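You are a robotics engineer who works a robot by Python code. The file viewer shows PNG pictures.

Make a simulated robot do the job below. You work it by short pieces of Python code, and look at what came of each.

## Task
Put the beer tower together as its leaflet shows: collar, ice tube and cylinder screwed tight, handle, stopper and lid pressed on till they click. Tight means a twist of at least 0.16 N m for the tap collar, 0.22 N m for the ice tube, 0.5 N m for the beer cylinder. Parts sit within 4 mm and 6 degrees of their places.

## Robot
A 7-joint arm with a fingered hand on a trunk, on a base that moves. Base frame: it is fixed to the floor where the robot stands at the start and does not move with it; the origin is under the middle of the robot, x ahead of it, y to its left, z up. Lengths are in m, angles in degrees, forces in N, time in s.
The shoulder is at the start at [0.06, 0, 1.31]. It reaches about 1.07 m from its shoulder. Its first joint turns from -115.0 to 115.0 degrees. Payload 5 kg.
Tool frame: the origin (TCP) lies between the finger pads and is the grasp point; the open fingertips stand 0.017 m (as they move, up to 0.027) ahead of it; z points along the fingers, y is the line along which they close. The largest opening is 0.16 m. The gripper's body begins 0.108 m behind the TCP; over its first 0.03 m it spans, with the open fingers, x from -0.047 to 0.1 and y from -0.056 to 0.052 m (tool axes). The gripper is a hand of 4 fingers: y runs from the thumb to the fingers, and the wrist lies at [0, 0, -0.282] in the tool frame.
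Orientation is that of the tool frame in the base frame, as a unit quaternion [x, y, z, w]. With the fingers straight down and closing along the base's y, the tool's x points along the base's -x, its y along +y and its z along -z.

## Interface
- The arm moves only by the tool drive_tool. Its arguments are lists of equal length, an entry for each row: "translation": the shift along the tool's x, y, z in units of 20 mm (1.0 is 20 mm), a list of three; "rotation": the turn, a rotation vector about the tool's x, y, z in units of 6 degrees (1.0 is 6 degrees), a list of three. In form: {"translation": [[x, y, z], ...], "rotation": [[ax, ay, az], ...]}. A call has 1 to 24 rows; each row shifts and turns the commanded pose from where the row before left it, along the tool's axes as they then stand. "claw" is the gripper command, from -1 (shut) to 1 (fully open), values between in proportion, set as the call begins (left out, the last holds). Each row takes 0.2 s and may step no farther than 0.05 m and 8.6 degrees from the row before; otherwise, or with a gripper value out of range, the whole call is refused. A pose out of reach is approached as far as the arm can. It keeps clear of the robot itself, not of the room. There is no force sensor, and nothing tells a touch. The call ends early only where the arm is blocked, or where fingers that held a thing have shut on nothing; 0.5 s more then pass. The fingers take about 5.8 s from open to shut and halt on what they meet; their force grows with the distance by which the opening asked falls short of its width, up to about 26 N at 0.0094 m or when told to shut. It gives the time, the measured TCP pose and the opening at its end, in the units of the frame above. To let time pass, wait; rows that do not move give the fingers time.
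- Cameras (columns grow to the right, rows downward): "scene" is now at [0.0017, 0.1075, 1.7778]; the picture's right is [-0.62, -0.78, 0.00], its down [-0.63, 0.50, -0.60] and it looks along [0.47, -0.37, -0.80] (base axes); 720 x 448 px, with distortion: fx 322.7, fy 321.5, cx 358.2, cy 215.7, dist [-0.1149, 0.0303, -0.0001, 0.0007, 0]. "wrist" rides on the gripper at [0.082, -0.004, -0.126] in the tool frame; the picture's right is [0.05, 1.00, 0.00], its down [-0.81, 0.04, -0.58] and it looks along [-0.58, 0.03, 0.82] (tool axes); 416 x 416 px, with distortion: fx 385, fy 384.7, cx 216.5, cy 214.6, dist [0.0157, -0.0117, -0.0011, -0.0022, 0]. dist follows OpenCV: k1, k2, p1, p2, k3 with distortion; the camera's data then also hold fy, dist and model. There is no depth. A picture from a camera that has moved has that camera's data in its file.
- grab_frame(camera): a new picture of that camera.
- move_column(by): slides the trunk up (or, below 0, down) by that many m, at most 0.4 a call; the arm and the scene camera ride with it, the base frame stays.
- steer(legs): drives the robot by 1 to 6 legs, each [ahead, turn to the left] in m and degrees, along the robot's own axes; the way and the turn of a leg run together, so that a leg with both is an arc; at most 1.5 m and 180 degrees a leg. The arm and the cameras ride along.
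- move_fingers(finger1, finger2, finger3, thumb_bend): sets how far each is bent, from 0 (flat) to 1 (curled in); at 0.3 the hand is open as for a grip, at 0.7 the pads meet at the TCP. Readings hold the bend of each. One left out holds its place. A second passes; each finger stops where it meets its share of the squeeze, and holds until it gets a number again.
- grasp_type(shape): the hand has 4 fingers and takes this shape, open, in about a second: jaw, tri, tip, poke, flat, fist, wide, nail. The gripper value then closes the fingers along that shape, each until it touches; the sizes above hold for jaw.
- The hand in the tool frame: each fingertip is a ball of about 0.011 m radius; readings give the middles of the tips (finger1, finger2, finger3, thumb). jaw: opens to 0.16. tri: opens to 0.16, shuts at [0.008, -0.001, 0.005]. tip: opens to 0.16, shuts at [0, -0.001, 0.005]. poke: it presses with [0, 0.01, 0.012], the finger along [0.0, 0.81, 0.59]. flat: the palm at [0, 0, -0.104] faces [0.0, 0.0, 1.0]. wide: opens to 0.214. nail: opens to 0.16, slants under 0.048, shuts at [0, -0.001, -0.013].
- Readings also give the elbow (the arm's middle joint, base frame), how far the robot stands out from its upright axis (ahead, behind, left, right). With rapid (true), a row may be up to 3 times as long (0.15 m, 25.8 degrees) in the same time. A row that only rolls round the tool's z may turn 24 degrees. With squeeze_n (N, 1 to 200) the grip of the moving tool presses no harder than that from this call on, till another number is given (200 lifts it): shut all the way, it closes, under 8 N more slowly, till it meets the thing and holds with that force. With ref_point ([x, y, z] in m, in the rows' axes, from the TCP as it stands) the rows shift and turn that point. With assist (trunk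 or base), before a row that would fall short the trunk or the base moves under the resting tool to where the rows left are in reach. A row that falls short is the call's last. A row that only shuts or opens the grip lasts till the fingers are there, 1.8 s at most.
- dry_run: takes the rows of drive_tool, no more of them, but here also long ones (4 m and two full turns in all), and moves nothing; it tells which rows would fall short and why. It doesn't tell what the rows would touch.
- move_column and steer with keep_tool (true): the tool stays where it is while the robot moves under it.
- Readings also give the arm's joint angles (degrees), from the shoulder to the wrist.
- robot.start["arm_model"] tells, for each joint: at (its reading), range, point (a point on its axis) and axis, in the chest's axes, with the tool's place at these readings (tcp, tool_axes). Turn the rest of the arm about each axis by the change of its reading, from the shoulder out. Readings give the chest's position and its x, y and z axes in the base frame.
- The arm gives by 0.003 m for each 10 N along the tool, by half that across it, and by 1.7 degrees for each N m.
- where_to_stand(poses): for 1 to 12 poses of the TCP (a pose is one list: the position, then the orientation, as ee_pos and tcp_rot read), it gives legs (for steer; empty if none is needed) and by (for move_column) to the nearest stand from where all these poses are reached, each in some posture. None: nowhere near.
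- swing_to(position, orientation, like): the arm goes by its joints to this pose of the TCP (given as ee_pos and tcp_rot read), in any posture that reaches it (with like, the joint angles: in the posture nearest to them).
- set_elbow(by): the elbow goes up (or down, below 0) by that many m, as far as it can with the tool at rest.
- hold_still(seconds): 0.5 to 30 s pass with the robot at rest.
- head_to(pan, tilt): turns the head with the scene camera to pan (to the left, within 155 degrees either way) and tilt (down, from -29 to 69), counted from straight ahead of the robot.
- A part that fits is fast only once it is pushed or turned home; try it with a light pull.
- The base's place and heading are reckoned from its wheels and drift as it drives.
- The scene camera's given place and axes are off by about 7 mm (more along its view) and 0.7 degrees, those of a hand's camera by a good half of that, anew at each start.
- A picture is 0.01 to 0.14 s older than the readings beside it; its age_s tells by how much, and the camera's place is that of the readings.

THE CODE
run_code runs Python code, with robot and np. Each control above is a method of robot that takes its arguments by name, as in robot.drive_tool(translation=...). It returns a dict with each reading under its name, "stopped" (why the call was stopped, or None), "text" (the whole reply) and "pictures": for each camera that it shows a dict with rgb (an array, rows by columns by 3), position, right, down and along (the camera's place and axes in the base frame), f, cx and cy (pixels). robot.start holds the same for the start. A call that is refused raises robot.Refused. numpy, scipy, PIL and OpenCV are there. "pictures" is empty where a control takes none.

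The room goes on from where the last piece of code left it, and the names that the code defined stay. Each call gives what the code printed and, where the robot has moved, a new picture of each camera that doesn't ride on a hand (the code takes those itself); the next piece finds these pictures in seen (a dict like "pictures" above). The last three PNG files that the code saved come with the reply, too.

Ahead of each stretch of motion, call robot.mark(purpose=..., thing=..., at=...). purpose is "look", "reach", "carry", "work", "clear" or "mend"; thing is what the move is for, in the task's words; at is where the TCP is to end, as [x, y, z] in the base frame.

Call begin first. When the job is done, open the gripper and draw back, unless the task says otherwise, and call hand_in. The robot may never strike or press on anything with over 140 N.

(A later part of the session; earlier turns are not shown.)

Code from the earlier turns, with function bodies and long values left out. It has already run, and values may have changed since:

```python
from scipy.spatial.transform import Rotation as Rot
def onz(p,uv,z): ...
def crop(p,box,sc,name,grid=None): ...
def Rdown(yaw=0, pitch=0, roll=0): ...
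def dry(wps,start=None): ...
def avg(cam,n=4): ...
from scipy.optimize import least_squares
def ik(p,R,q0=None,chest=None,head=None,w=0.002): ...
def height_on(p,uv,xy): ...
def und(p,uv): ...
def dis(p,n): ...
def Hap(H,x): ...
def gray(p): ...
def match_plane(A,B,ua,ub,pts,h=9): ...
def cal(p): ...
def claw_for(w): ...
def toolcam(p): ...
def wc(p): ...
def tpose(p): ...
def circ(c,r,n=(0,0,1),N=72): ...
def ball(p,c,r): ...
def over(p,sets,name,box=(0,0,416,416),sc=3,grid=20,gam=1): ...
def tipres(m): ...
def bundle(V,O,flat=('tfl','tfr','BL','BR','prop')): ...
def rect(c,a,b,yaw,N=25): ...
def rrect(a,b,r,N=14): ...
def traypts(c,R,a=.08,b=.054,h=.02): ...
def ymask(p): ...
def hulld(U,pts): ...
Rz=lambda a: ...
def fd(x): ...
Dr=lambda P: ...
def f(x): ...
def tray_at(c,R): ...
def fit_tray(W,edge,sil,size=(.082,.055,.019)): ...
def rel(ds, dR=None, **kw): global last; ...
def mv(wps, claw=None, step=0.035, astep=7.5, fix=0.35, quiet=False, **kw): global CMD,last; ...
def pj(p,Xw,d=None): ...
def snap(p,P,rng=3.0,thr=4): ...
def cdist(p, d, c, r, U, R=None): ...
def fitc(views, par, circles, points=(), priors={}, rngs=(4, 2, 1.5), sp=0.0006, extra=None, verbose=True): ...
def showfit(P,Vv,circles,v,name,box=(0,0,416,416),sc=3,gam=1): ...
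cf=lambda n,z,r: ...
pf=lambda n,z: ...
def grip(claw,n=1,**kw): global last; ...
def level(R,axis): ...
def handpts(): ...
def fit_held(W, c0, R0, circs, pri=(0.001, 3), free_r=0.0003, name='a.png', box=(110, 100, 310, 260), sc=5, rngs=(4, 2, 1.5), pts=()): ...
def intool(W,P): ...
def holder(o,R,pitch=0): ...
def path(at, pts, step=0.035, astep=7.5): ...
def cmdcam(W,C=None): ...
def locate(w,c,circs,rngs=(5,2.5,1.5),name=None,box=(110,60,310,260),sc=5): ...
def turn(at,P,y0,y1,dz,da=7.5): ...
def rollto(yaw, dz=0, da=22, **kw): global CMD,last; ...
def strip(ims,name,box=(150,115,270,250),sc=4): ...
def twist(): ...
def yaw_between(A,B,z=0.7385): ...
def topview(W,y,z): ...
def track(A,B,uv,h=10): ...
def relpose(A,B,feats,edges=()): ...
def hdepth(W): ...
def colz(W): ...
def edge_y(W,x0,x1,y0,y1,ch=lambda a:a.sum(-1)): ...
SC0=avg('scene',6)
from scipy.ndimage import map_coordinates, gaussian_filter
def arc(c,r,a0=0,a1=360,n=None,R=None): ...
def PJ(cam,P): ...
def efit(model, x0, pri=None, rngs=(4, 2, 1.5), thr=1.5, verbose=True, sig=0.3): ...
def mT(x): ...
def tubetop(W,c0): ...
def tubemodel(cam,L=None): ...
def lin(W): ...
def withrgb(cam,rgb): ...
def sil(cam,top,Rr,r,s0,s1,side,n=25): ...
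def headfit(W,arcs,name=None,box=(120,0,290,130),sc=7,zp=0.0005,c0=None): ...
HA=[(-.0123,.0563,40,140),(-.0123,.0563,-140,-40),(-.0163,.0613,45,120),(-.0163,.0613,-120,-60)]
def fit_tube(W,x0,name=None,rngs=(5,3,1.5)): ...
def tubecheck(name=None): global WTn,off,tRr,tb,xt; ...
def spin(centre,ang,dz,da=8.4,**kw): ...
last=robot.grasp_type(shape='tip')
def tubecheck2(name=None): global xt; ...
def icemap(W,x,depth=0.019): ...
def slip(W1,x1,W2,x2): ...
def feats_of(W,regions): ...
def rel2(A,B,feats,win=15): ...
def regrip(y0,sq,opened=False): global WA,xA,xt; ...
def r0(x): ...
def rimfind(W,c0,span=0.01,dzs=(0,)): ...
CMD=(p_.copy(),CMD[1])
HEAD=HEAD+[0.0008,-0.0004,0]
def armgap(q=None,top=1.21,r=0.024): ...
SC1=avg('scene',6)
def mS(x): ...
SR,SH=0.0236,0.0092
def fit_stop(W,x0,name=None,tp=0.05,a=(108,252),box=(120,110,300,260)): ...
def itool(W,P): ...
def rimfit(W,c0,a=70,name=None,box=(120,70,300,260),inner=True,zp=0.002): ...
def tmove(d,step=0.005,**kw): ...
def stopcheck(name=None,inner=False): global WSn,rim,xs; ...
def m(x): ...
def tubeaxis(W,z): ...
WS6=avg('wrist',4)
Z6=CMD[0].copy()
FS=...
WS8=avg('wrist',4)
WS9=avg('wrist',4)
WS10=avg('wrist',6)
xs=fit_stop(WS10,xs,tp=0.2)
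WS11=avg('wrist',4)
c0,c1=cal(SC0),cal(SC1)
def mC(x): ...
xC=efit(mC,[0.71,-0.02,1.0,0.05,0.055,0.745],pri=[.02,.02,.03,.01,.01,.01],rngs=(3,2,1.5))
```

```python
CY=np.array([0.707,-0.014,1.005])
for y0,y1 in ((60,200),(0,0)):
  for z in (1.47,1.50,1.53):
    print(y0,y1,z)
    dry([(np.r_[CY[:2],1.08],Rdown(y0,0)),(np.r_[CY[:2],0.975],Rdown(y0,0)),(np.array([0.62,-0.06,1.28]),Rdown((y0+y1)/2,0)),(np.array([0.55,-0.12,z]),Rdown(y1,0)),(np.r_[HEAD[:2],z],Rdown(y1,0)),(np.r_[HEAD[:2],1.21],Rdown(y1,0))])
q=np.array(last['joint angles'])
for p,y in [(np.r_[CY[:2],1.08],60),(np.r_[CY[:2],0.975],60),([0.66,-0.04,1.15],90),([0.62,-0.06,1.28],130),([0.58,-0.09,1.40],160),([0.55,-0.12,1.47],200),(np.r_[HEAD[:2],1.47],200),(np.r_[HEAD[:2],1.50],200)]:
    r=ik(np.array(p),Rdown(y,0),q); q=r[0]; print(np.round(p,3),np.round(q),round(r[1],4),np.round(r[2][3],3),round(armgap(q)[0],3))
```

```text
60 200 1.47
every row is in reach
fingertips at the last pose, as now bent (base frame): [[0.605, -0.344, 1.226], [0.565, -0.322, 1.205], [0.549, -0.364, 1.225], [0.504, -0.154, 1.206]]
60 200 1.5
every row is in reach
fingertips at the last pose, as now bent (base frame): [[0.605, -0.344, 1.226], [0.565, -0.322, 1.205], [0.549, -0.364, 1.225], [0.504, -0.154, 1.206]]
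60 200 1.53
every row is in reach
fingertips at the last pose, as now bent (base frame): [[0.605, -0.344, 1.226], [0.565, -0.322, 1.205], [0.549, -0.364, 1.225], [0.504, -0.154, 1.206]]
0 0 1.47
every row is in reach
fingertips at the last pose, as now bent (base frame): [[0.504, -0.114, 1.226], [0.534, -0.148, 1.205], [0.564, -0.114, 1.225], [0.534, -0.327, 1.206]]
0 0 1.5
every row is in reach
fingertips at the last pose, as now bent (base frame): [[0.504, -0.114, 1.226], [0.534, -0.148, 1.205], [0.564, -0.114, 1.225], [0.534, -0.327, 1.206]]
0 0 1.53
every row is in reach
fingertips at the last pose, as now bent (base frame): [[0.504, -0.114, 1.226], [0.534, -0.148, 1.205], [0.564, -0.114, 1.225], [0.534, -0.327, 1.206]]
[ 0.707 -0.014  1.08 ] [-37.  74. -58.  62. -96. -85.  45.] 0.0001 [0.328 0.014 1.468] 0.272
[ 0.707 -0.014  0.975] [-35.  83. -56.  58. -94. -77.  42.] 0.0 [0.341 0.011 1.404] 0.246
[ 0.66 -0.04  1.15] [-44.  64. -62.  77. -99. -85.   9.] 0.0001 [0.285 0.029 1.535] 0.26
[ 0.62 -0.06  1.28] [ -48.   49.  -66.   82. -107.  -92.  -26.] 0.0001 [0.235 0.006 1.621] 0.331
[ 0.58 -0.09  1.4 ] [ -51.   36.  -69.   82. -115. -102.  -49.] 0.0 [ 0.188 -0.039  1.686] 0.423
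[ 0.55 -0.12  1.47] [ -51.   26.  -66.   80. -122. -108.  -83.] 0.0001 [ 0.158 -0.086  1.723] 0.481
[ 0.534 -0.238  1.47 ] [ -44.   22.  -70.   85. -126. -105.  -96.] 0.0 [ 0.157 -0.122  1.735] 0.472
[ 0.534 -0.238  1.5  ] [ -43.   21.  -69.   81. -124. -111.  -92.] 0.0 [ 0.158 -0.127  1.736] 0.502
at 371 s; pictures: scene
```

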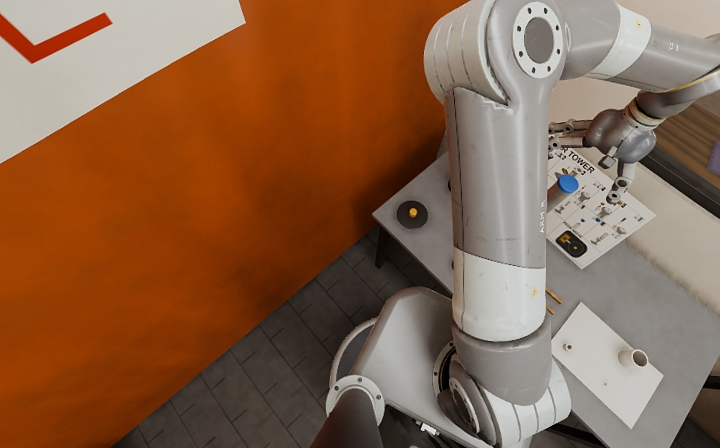

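```python
robot.mark(purpose="reach",thing="beer cylinder",at=[0.707,-0.014,0.975])
last=robot.grasp_type(shape='jaw')
R=Rdown(60,0)
mv([(np.array([0.61,-0.135,1.235]),Rdown(20,0)),(np.r_[CY[:2],1.085],R)],step=0.04,claw=1)
WY0=avg('wrist',6)
over(wc(WY0),[circ(CY,0.054),circ(np.r_[CY[:2],0.724],0.055)],'a.png',(60,0,360,260),3.5)
```

```text
t 374.9 p [ 0.7053 -0.0136  1.0849] err [-1.7  0.4 -0.1] [0.04 0.16 0.26] w 0.1596 q [-36.2, 71.3, -54.4, 62.8, -101.0, -82.9, 45.4] elbow [0.3281, 0.0094, 1.4812]
at 375 s; pictures: scene, a.png
```

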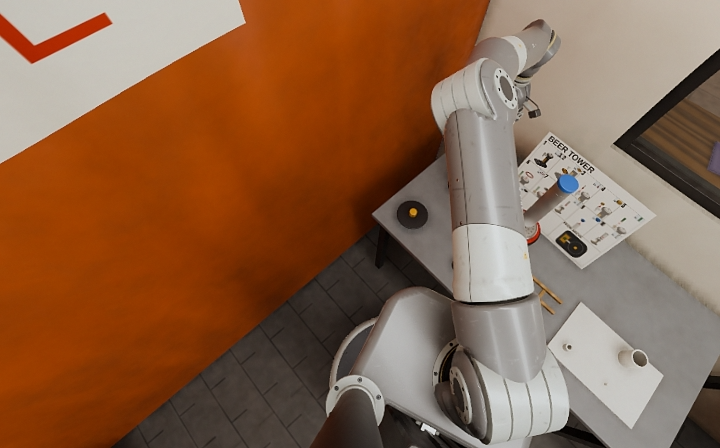

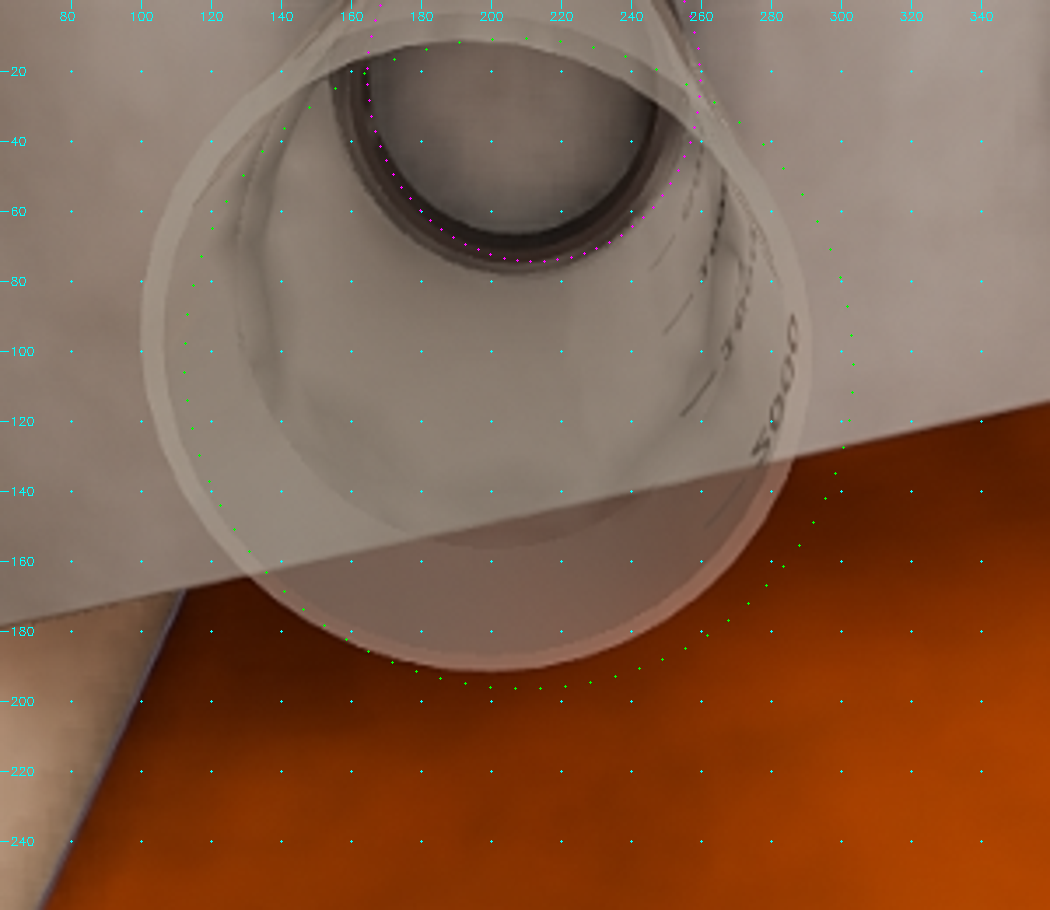

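```python
cw=wc(WY0)
pts=np.array([(100,95),(198,191.5),(291.5,100),(197,4),(130,163),(268,165)])
def r0(x):
    u=PJ(cw,arc([x[0],x[1],1.005],x[2],n=720)); return [np.linalg.norm(u-p,axis=1).min() for p in pts]
g=least_squares(r0,[0.711,-0.021,0.054],x_scale=1e-3,diff_step=1e-3).x; print(g)
cl=lin(cw)
x=efit(lambda x:[(cl,arc([x[0],x[1],1.005],x[2])),(cl,arc([x[0],x[1],1.005],x[3]))],[*g,g[2]-0.0035],thr=0.8,rngs=(3,2,1.5))
CY=np.r_[x[:2],1.005]
mv([(np.r_[CY[:2]+[0.001,0],1.06],R,0.025),(np.r_[CY[:2]+[0.001,0],1.005],R,0.025)],fix=0,claw=claw_for(0.14))
WY1=avg('wrist',6)
over(wc(WY1),[circ(CY,x[2]),circ(CY,x[3]),circ(np.r_[CY[:2],0.724],0.055),circ(np.r_[CY[:2],0.724],0.0475)],'a.png',(40,0,380,300),3.2)
```

```text
[ 0.7113 -0.0194  0.0537]
x [0.7114, -0.02016, 0.05356, 0.05017] 
 sd [2e-05, 2e-05, 2e-05, 2e-05] med|r| 0.10 n 139
t 376.4 p [ 0.7121 -0.0189  1.0042] err [-0.3  1.3 -0.8] [0.04 0.16 0.26] w 0.1386 q [-33.6, 78.9, -52.4, 59.1, -99.5, -77.5, 43.0] elbow [0.3451, 0.0022, 1.4297]
at 376 s; pictures: scene, a.png
```

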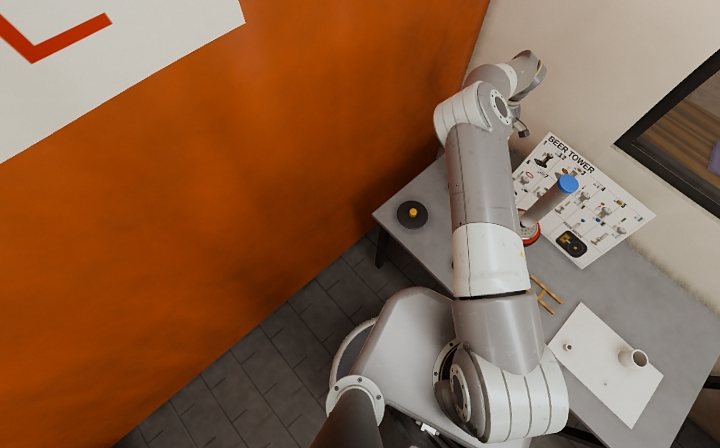

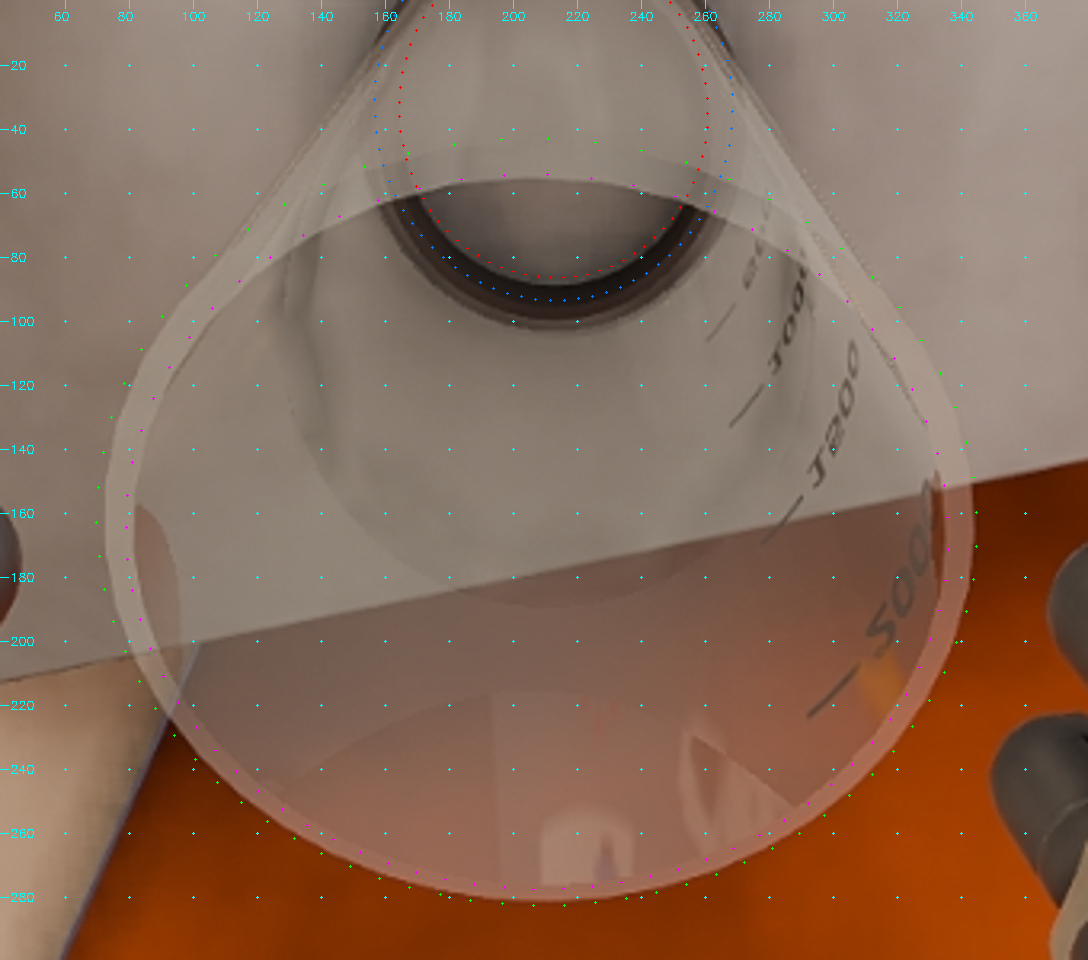

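```python
cams=[lin(wc(WS11)),lin(wc(WY0)),lin(wc(WY1))]
def mY(x):
    cx,cy,zt,ro,ri,rb,zc,rc,zb=x[:9]; out=[]
    for i,cam in enumerate(cams):
        o=x[9+3*i:12+3*i]; C=lambda z:np.array([cx,cy,z])+o
        if i==0:
            out+=[(cam,arc(C(zb),rc,150,290)),(cam,arc(C(zt),ro,200,340)),(cam,arc(C(zt),ri,200,340))]
        else:
            out+=[(cam,arc(C(zt),ro,-50,170)),(cam,arc(C(zt),ri)),(cam,arc(C(zb),rb,10,110,n=30)),(cam,arc(C(zc),rc,5,115,n=30))]
    return out
xY=efit(mY,[0.712,-0.020,1.002,0.0541,0.0507,0.0485,0.752,0.0555,0.724]+[0]*9,pri=[.01,.01,.01,.003,.003,.003,.01,.003,.0005]+[0.0008]*9,thr=0.6,rngs=(3,2,1.2))
over(wc(WS11),[p for cam,p in mY(xY) if cam is cams[0]],'a.png',(300,55,416,235),6)
over(wc(WY1),[p for cam,p in mY(xY) if cam is cams[2]],'b.png',(140,20,290,120),7,gam=0.7)
```

```text
x [0.71171, -0.01939, 1.00171, 0.05434, 0.0509, 0.04785, 0.74153, 0.05733, 0.72382, -0.00194, -0.00216, -0.00032, 0.00037, 0.00012, 0.00021, 0.00046, 0.00105, -0.00044] 
 sd [0.00068, 0.00074, 0.00055, 0.00015, 0.00014, 0.00019, 0.00162, 0.00033, 0.00054, 0.00081, 0.00077, 0.00073, 0.00066, 0.00072, 0.00057, 0.00066, 0.00072, 0.00048] med|r| 0.13 n 417
at 376 s; pictures: a.png, b.png
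```

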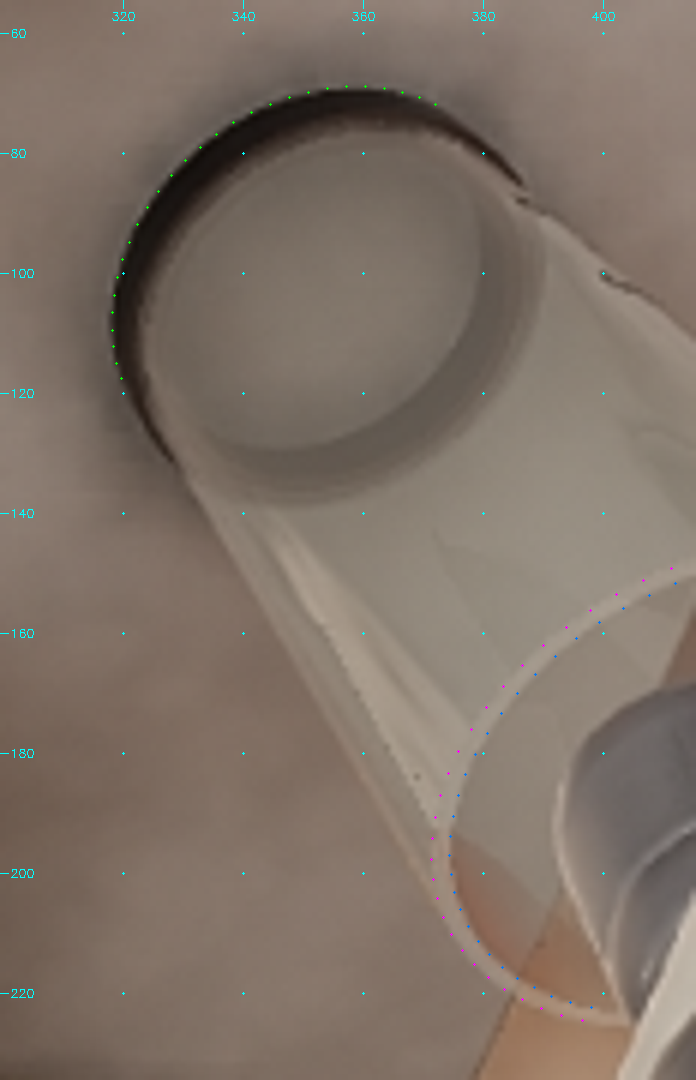

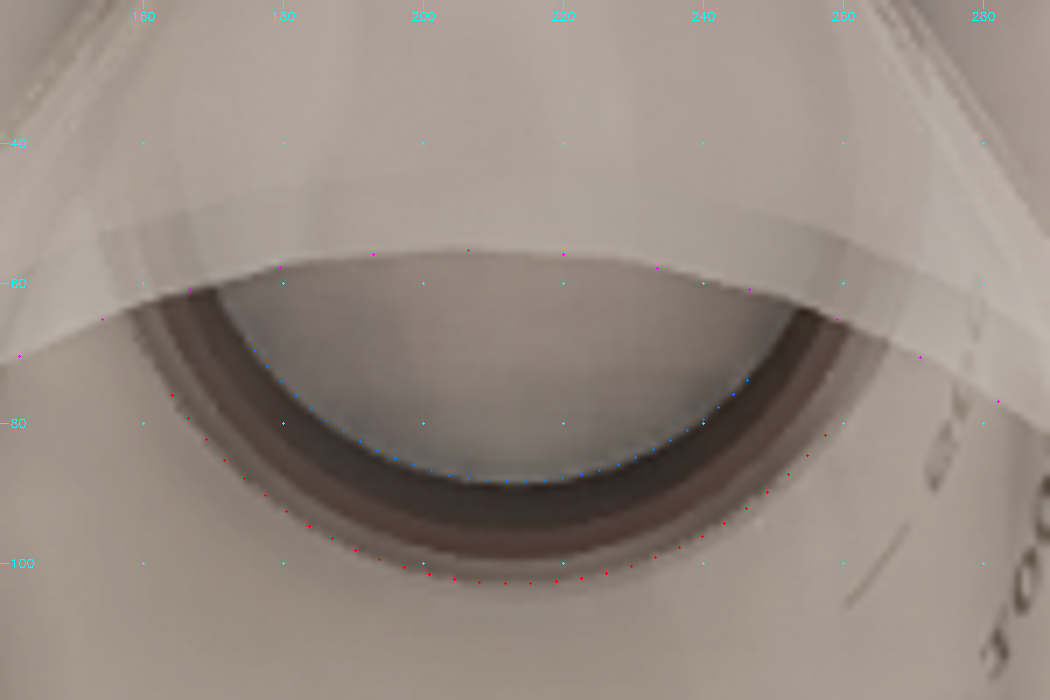

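```python
CL=0.2779; CRo,CRi,CRb,CRc,CHc=0.05434,0.0509,0.04785,0.05733,0.0177
def fit_cyl(W,x0,name=None,rngs=(5,3,1.5),bottom=True,box=(40,0,380,340),inner=True):
    cam0=toolcam(W); cam=lin(cam0)
    def m1(x):
        Rr=Rot.from_rotvec([x[3],x[4],0])
        return [(cam,arc(x[:3],CRo,60,300,R=Rr)),(cam,arc(x[:3],CRi,R=Rr))]
    def m(x):
        Rr=Rot.from_rotvec([x[3],x[4],0])
        o=m1(x)+[(cam,arc(x[:3]+Rr.apply([0,0,CL-CHc]),CRc,140,220,R=Rr,n=40))]
        if inner: o+=[(cam,arc(x[:3]+Rr.apply([0,0,CL]),CRb,100,260,R=Rr,n=60))]
        return o
    x=efit(m1,x0,pri=[.01,.01,.01,.02,.02],rngs=rngs,verbose=False,thr=0.6)
    x1=x.copy()
    if bottom: x=efit(m,x,pri=[.01,.01,.01,.1,.1],rngs=(2.5,1.5,1.2),verbose=False,thr=0.4)
    Rr=Rot.from_rotvec([x[3],x[4],0]); bot=x[:3]+Rr.apply([0,0,CL])
    print('cyl top',np.round(x[:3]*1e3,2),'tilt',np.round(np.degrees(x[3:5]),2),'(rim only',np.round(np.degrees(x1[3:5]),2),') bot',np.round(bot*1e3,2))
    if name: over(cam0,[p for c_,p in m(x)],name,box,3,gam=0.8)
    return x,bot,Rr
xy_,_,_=fit_cyl(WY1,[*itool(WY1,xY[:3]+xY[15:18]),0,0])
tmove([xy_[0]+0.0001,xy_[1]-0.0005,xy_[2]+0.028],0.016,claw=claw_for(0.125))
WY2=avg('wrist',6)
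xy_,_,_=fit_cyl(WY2,[0,0.0005,-0.028,0,0],'a.png')
crop(WY2,(0,0,416,416),2.5,'b.png',40)
```

```text
cyl top [ 0.42 -0.37  3.  ] tilt [ 0.23 -0.06] (rim only [ 0.23 -0.09] ) bot [  0.14  -1.47 280.89]
t 377.4 p [ 0.7124 -0.0185  0.9749] err [-0.5  2.5  0.9] [0.04 0.16 0.26] w 0.125 q [-32.6, 81.9, -51.7, 56.8, -99.1, -75.7, 42.8] elbow [0.3508, 0.0017, 1.4107]
cyl top [  0.79   1.91 -27.81] tilt [ 1.87 -1.53] (rim only [ 1.73 -1.59] ) bot [ -6.62  -7.17 249.84]
at 377 s; pictures: scene, a.png, b.png
```

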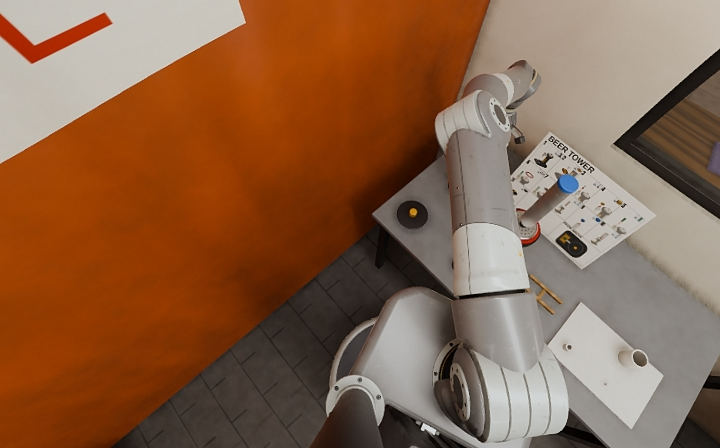

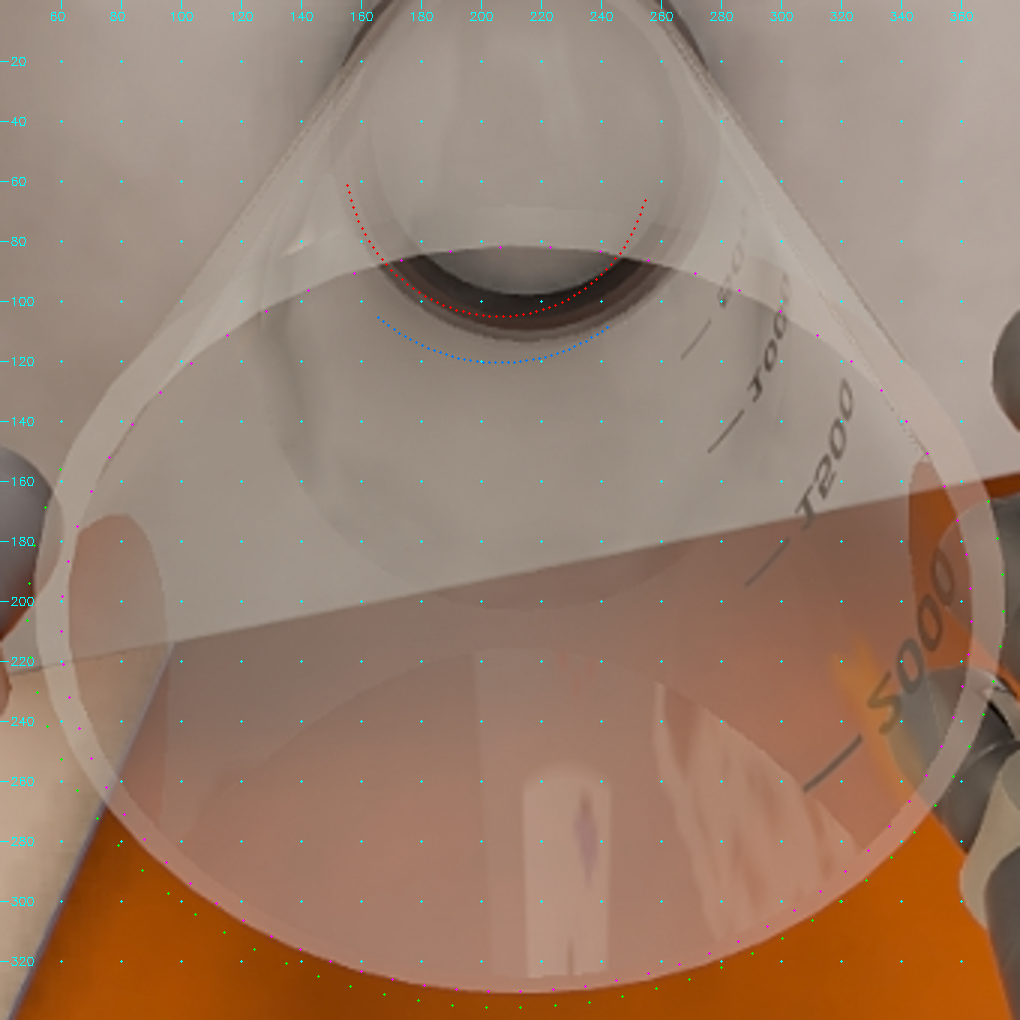

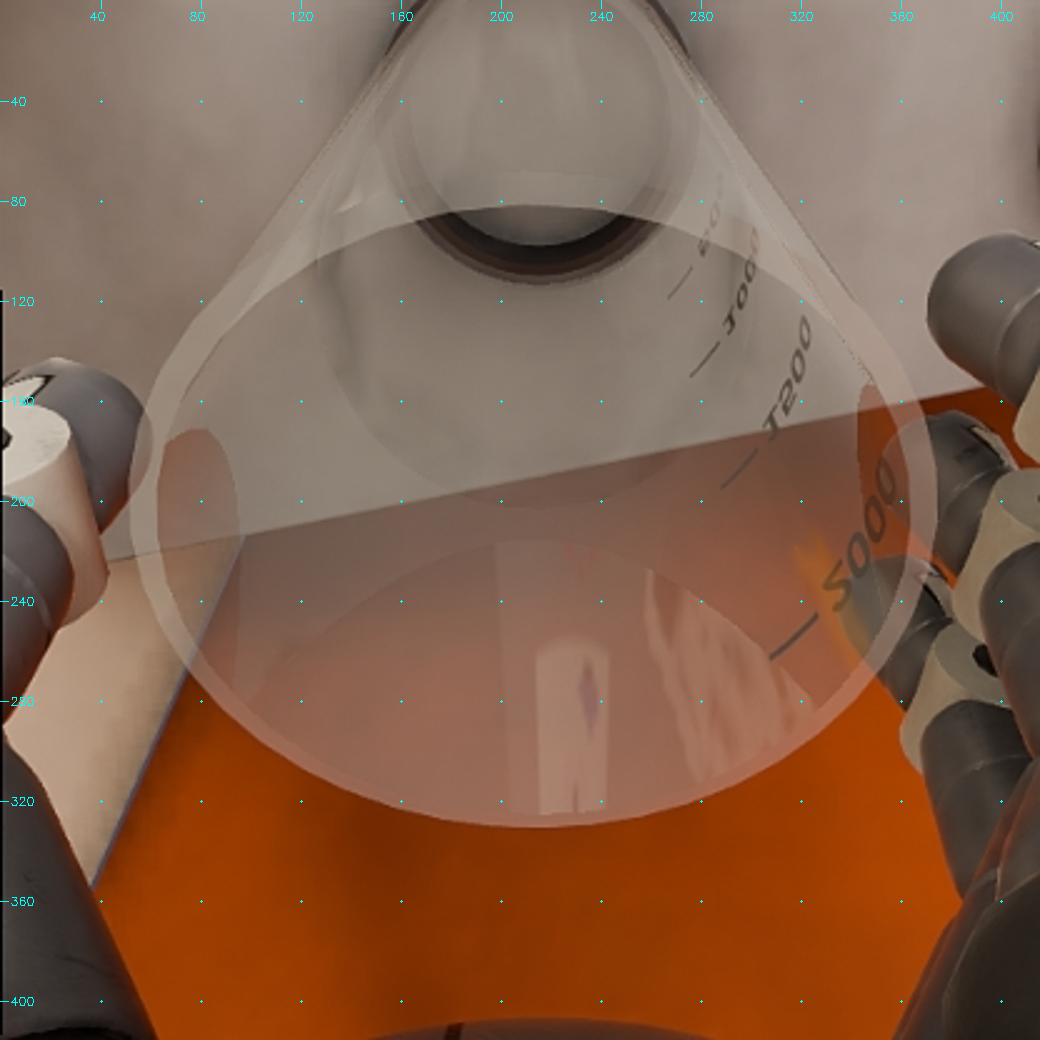

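```python
def radial_score(g,cam,c,r,a0,a1,Rr,sign,cap,dr,n=40):
    u1=PJ(cam,np.r_[arc(c,r+dr,a0,a1,n=n,R=Rr),arc(c,r-dr,a0,a1,n=n,R=Rr)])
    v=map_coordinates(g,[u1[:,1],u1[:,0]],order=1,mode='nearest'); return np.clip(sign*(v[:n]-v[n:]),-cap,cap).mean()
def fit_cyl(W,x0,name=None,box=(40,0,380,340),inner=True,span=0.004,tspan=2.0):
    cam0=toolcam(W); cam=lin(cam0); g=gaussian_filter(cam0['rgb'].astype(float).mean(2),0.6)
    x0=np.array(x0,float); Rr=Rot.from_rotvec([x0[3],x0[4],0])
    gr=np.arange(-span,span+1e-6,0.001)
    c=max(((radial_score(g,cam0,c,CRo,70,290,Rr,-1,8,0.0007)+radial_score(g,cam0,c,CRi,0,360,Rr,1,8,0.0007),tuple(c)) for c in (x0[:3]+[a,b,d] for a in gr for b in gr for d in gr[1:-1])))[1]
    def m1(x):
        Rr=Rot.from_rotvec([x[3],x[4],0])
        return [(cam,arc(x[:3],CRo,60,300,R=Rr)),(cam,arc(x[:3],CRi,R=Rr))]
    def m(x):
        Rr=Rot.from_rotvec([x[3],x[4],0])
        o=m1(x)+[(cam,arc(x[:3]+Rr.apply([0,0,CL-CHc]),CRc,132,228,R=Rr,n=60))]
        if inner: o+=[(cam,arc(x[:3]+Rr.apply([0,0,CL]),CRb,100,260,R=Rr,n=80))]
        return o
    x=efit(m1,[*c,*x0[3:5]],pri=[.01,.01,.01,.02,.02],rngs=(2,1.5,1.2),verbose=False,thr=0.6); x1=x.copy()
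    tg=np.radians(np.arange(-tspan,tspan+1e-6,0.1))
    def sc(t):
        Rr=Rot.from_rotvec([t[0],t[1],0])
        return radial_score(g,cam0,x[:3]+Rr.apply([0,0,CL-CHc]),CRc,135,225,Rr,1,15,0.001)+radial_score(g,cam0,x[:3]+Rr.apply([0,0,CL-CHc]),CRo,135,225,Rr,1,15,0.001)+radial_score(g,cam0,x[:3]+Rr.apply([0,0,CL]),CRb,150,210,Rr,-1,15,0.001)
    x[3:5]=max(((sc(t),t) for t in ((x[3]+a,x[4]+b) for a in tg for b in tg)))[1]
    x=efit(m,x,pri=[.01,.01,.01,.1,.1],rngs=(1.5,1.2),verbose=False,thr=0.4)
    Rr=Rot.from_rotvec([x[3],x[4],0]); bot=x[:3]+Rr.apply([0,0,CL])
    print('cyl top',np.round(x[:3]*1e3,2),'tilt',np.round(np.degrees(x[3:5]),2),'(rim only',np.round(np.degrees(x1[3:5]),2),') bot',np.round(bot*1e3,2))
    if name: over(cam0,[p for c_,p in m(x)],name,box,3,gam=0.8)
    return x,bot,Rr
xy_,_,_=fit_cyl(WY2,[0,0.0005,-0.028,0,0],'a.png')
```

```text
cyl top [  0.78   1.82 -26.6 ] tilt [ 0.19 -0.06] (rim only [ 0.2 -0.1] ) bot [  0.49   0.91 251.3 ]
at 377 s; pictures: a.png
```

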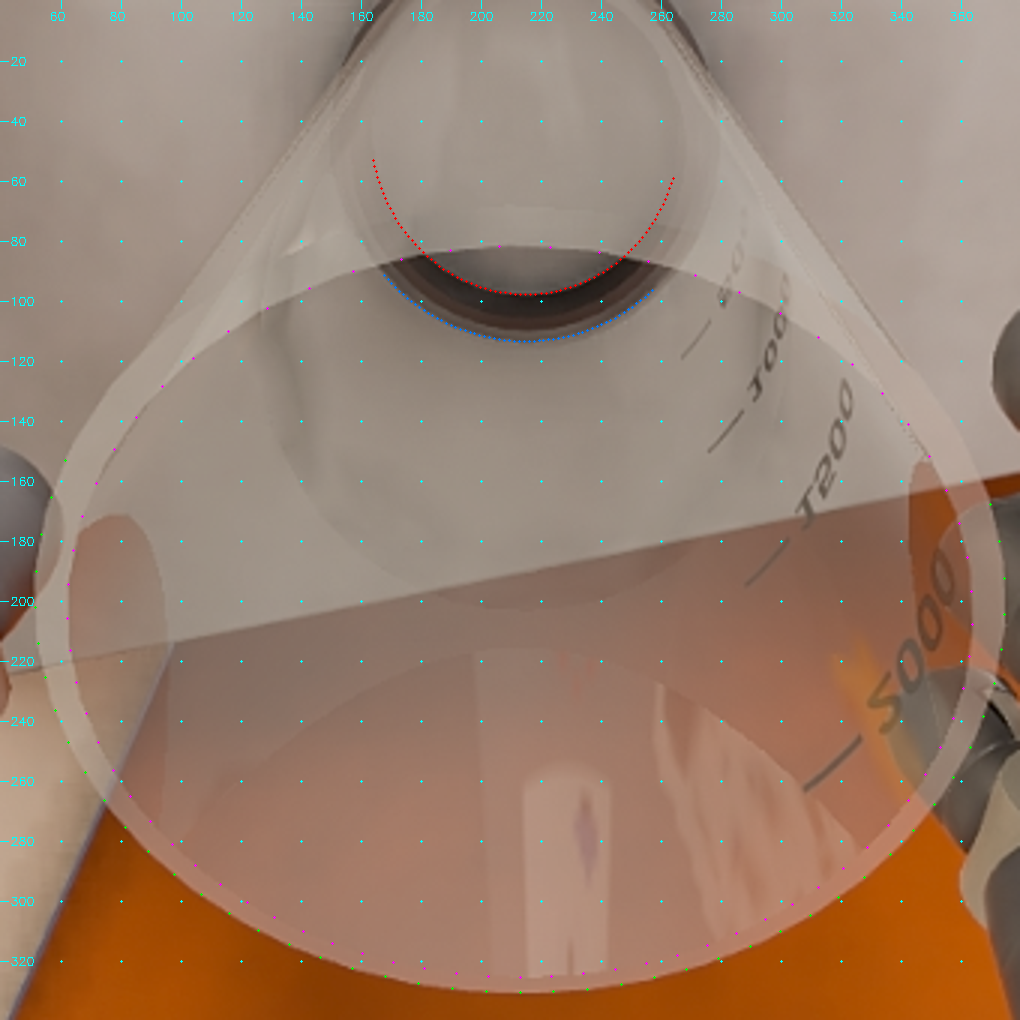

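```python
tmove([0.0007,0.0009,0.0005],claw=-1,squeeze_n=200)
grip(-1,2,squeeze_n=200)
WY3=avg('wrist',4)
xy_,cb,cR=fit_cyl(WY3,[0,0.001,-0.027,0,0])
robot.mark(purpose="carry",thing="beer cylinder",at=[float(HEAD[0]),float(HEAD[1]),1.205])
mv([(CMD[0]+[0,0,0.008],CMD[1],0.008),(CMD[0]+[0,0,0.04],CMD[1],0.018)],fix=0)
WY4=avg('wrist',4)
xy_,cb,cR=fit_cyl(WY4,xy_,'a.png'); print(last['fingertips'])
```

```text
t 378.1 p [ 0.7116 -0.0184  0.9735] err [-0.2  2.8 -0. ] [0.   0.   0.26] w 0.1135 q [-32.8, 81.8, -51.7, 57.2, -99.0, -75.5, 42.6] elbow [0.3535, -0.0016, 1.4101]
t 379.9 None w 0.0969 [[0.0302, 0.0563, 0.0064], [0.0001, 0.0641, 0.0057], [-0.0296, 0.057, 0.0062], [0.0001, -0.0629, 0.0037]] [0.7113, -0.0187, 0.9734]
cyl top [  0.73   1.54 -27.11] tilt [ 0.41 -0.07] (rim only [ 0.37 -0.08] ) bot [  0.41  -0.46 250.78]
t 381.0 p [ 0.7121 -0.0191  1.0127] err [ 0.3  2.1 -0.8] [0.04 0.16 0.26] w 0.0968 q [-34.2, 78.6, -53.9, 59.6, -97.9, -78.7, 42.9] elbow [0.3428, 0.0071, 1.4336]
cyl top [  0.64   1.58 -26.94] tilt [0.41 0.1 ] (rim only [0.42 0.1 ] ) bot [  1.1   -0.41 250.96]
[[0.0302, 0.0563, 0.0064], [0.0001, 0.0641, 0.0057], [-0.0296, 0.057, 0.0062], [0.0001, -0.0629, 0.0037]]
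at 381 s; pictures: scene, a.png
```

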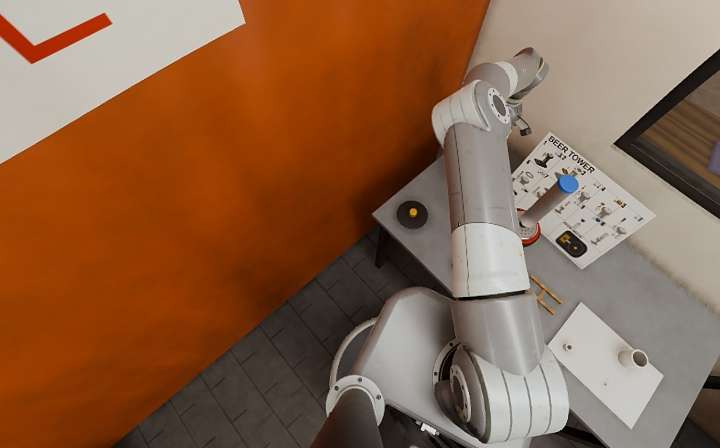

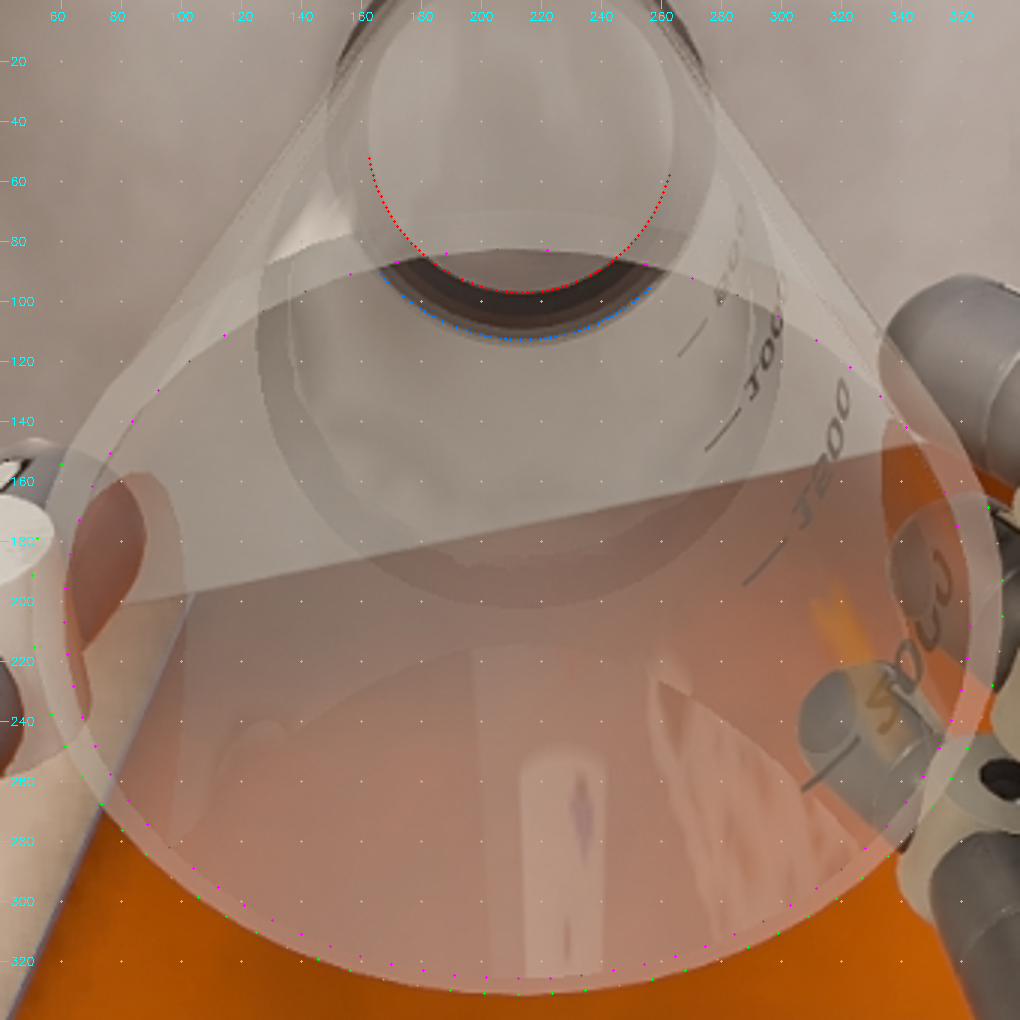

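```python
atY=holder(cb,cR*Rdown(0,0).inv(),0)
B0=CMD[0]+CMD[1].apply(cb)
wps=path(atY,[(B0,60),(np.array([0.665,-0.045,0.95]),108),(np.array([0.615,-0.085,1.12]),155),(np.array([0.577,-0.123,1.21]),185),(np.array([0.55,-0.18,1.24]),200),(np.r_[HEAD[:2],1.228],215)],0.033,8)
mv(wps,astep=8.4,step=0.04)
WY5=avg('wrist',4)
xy_,cb,cR=fit_cyl(WY5,xy_)
cw=wc(WY5)
over(cw,[circ(np.r_[HEAD[:2],1.203],SR),circ(CMD[0]+CMD[1].apply(cb),CRb)],'a.png',(110,0,320,150),5)
```

```text
t 385.4 p [ 0.5315 -0.2379  1.4768] err [-0.9 -0.3 -2.2] [0.17 0.09 0.64] w 0.0968 q [-40.0, 17.5, -61.3, 84.7, -131.8, -104.8, -107.4] elbow [0.1481, -0.1443, 1.7396]
cyl top [ -0.48   1.58 -26.32] tilt [0.39 0.15] (rim only [0.35 1.33] ) bot [  0.23  -0.33 251.57]
at 385 s; pictures: scene, a.png
```

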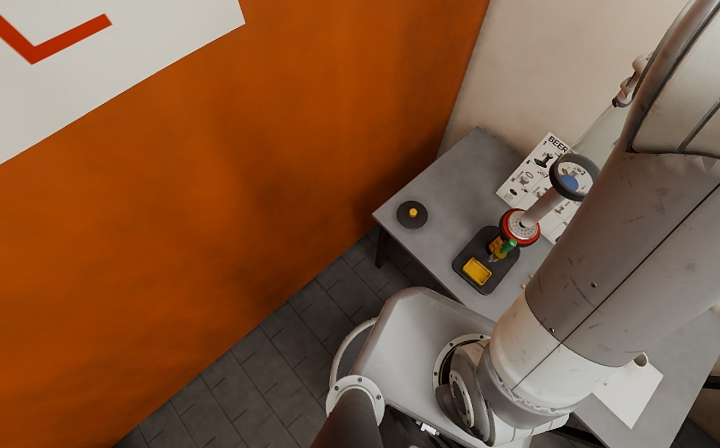

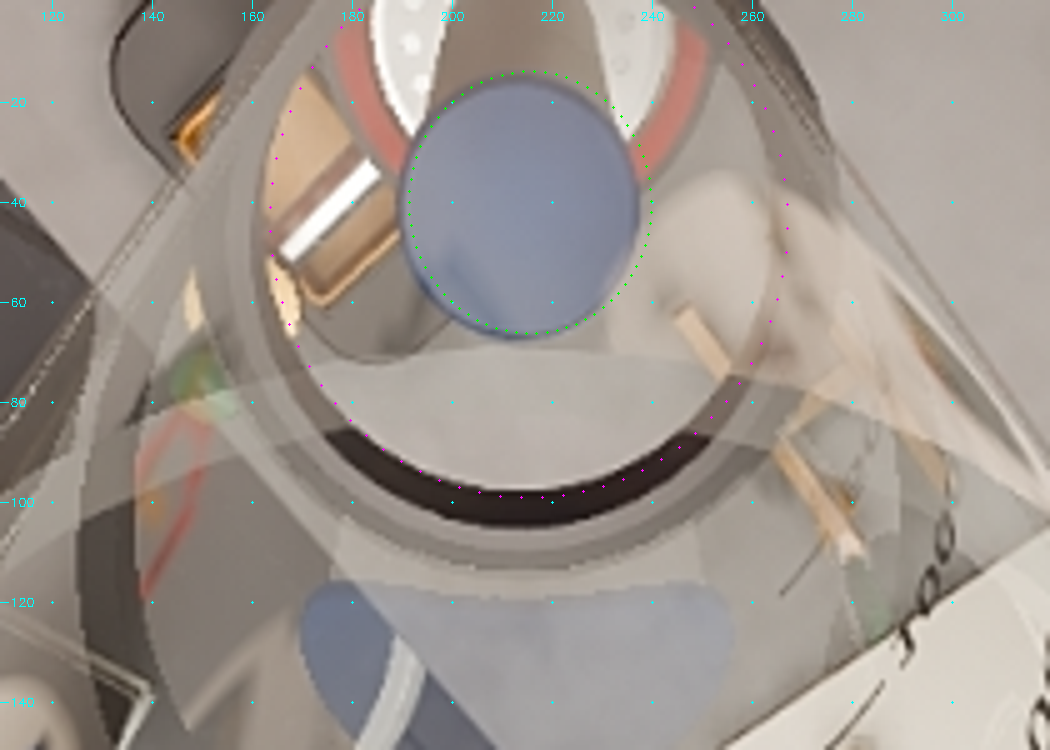

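```python
wps=path(atY,[(np.r_[HEAD[:2],1.228],215),(HEAD+[0,0,0.04],232)],0.03,8)+[atY(HEAD+[0,0,0.012],232,0.014)]
mv(wps)
WY6=avg('wrist',6)
xy_,cb,cR=fit_cyl(WY6,[0.0006,0.0016,-0.0269,0.007,0.002],'b.png',span=0.002)
cw=cmdcam(WY6)
over(cw,[circ(np.r_[HEAD[:2],1.203],SR),circ(HEAD+[0,0,-.0035],.0467),circ(HEAD+[0,0,-.0163],.0613),circ(CMD[0]+CMD[1].apply(cb),CRb)],'a.png',(110,0,320,220),5)
```

```text
t 387.8 p [ 0.5334 -0.2363  1.2232] err [ 1.1  1.7 -0.9] [0.02 0.11 0.1 ] w 0.0968 q [-33.8, 30.6, -52.4, 108.5, -133.4, -64.8, -150.4] elbow [0.2182, -0.1009, 1.7013]
cyl top [  0.5    1.72 -26.88] tilt [1.02 1.92] (rim only [ 0.46 -0.03] ) bot [  9.8   -3.24 250.82]
at 388 s; pictures: scene, b.png, a.png
```

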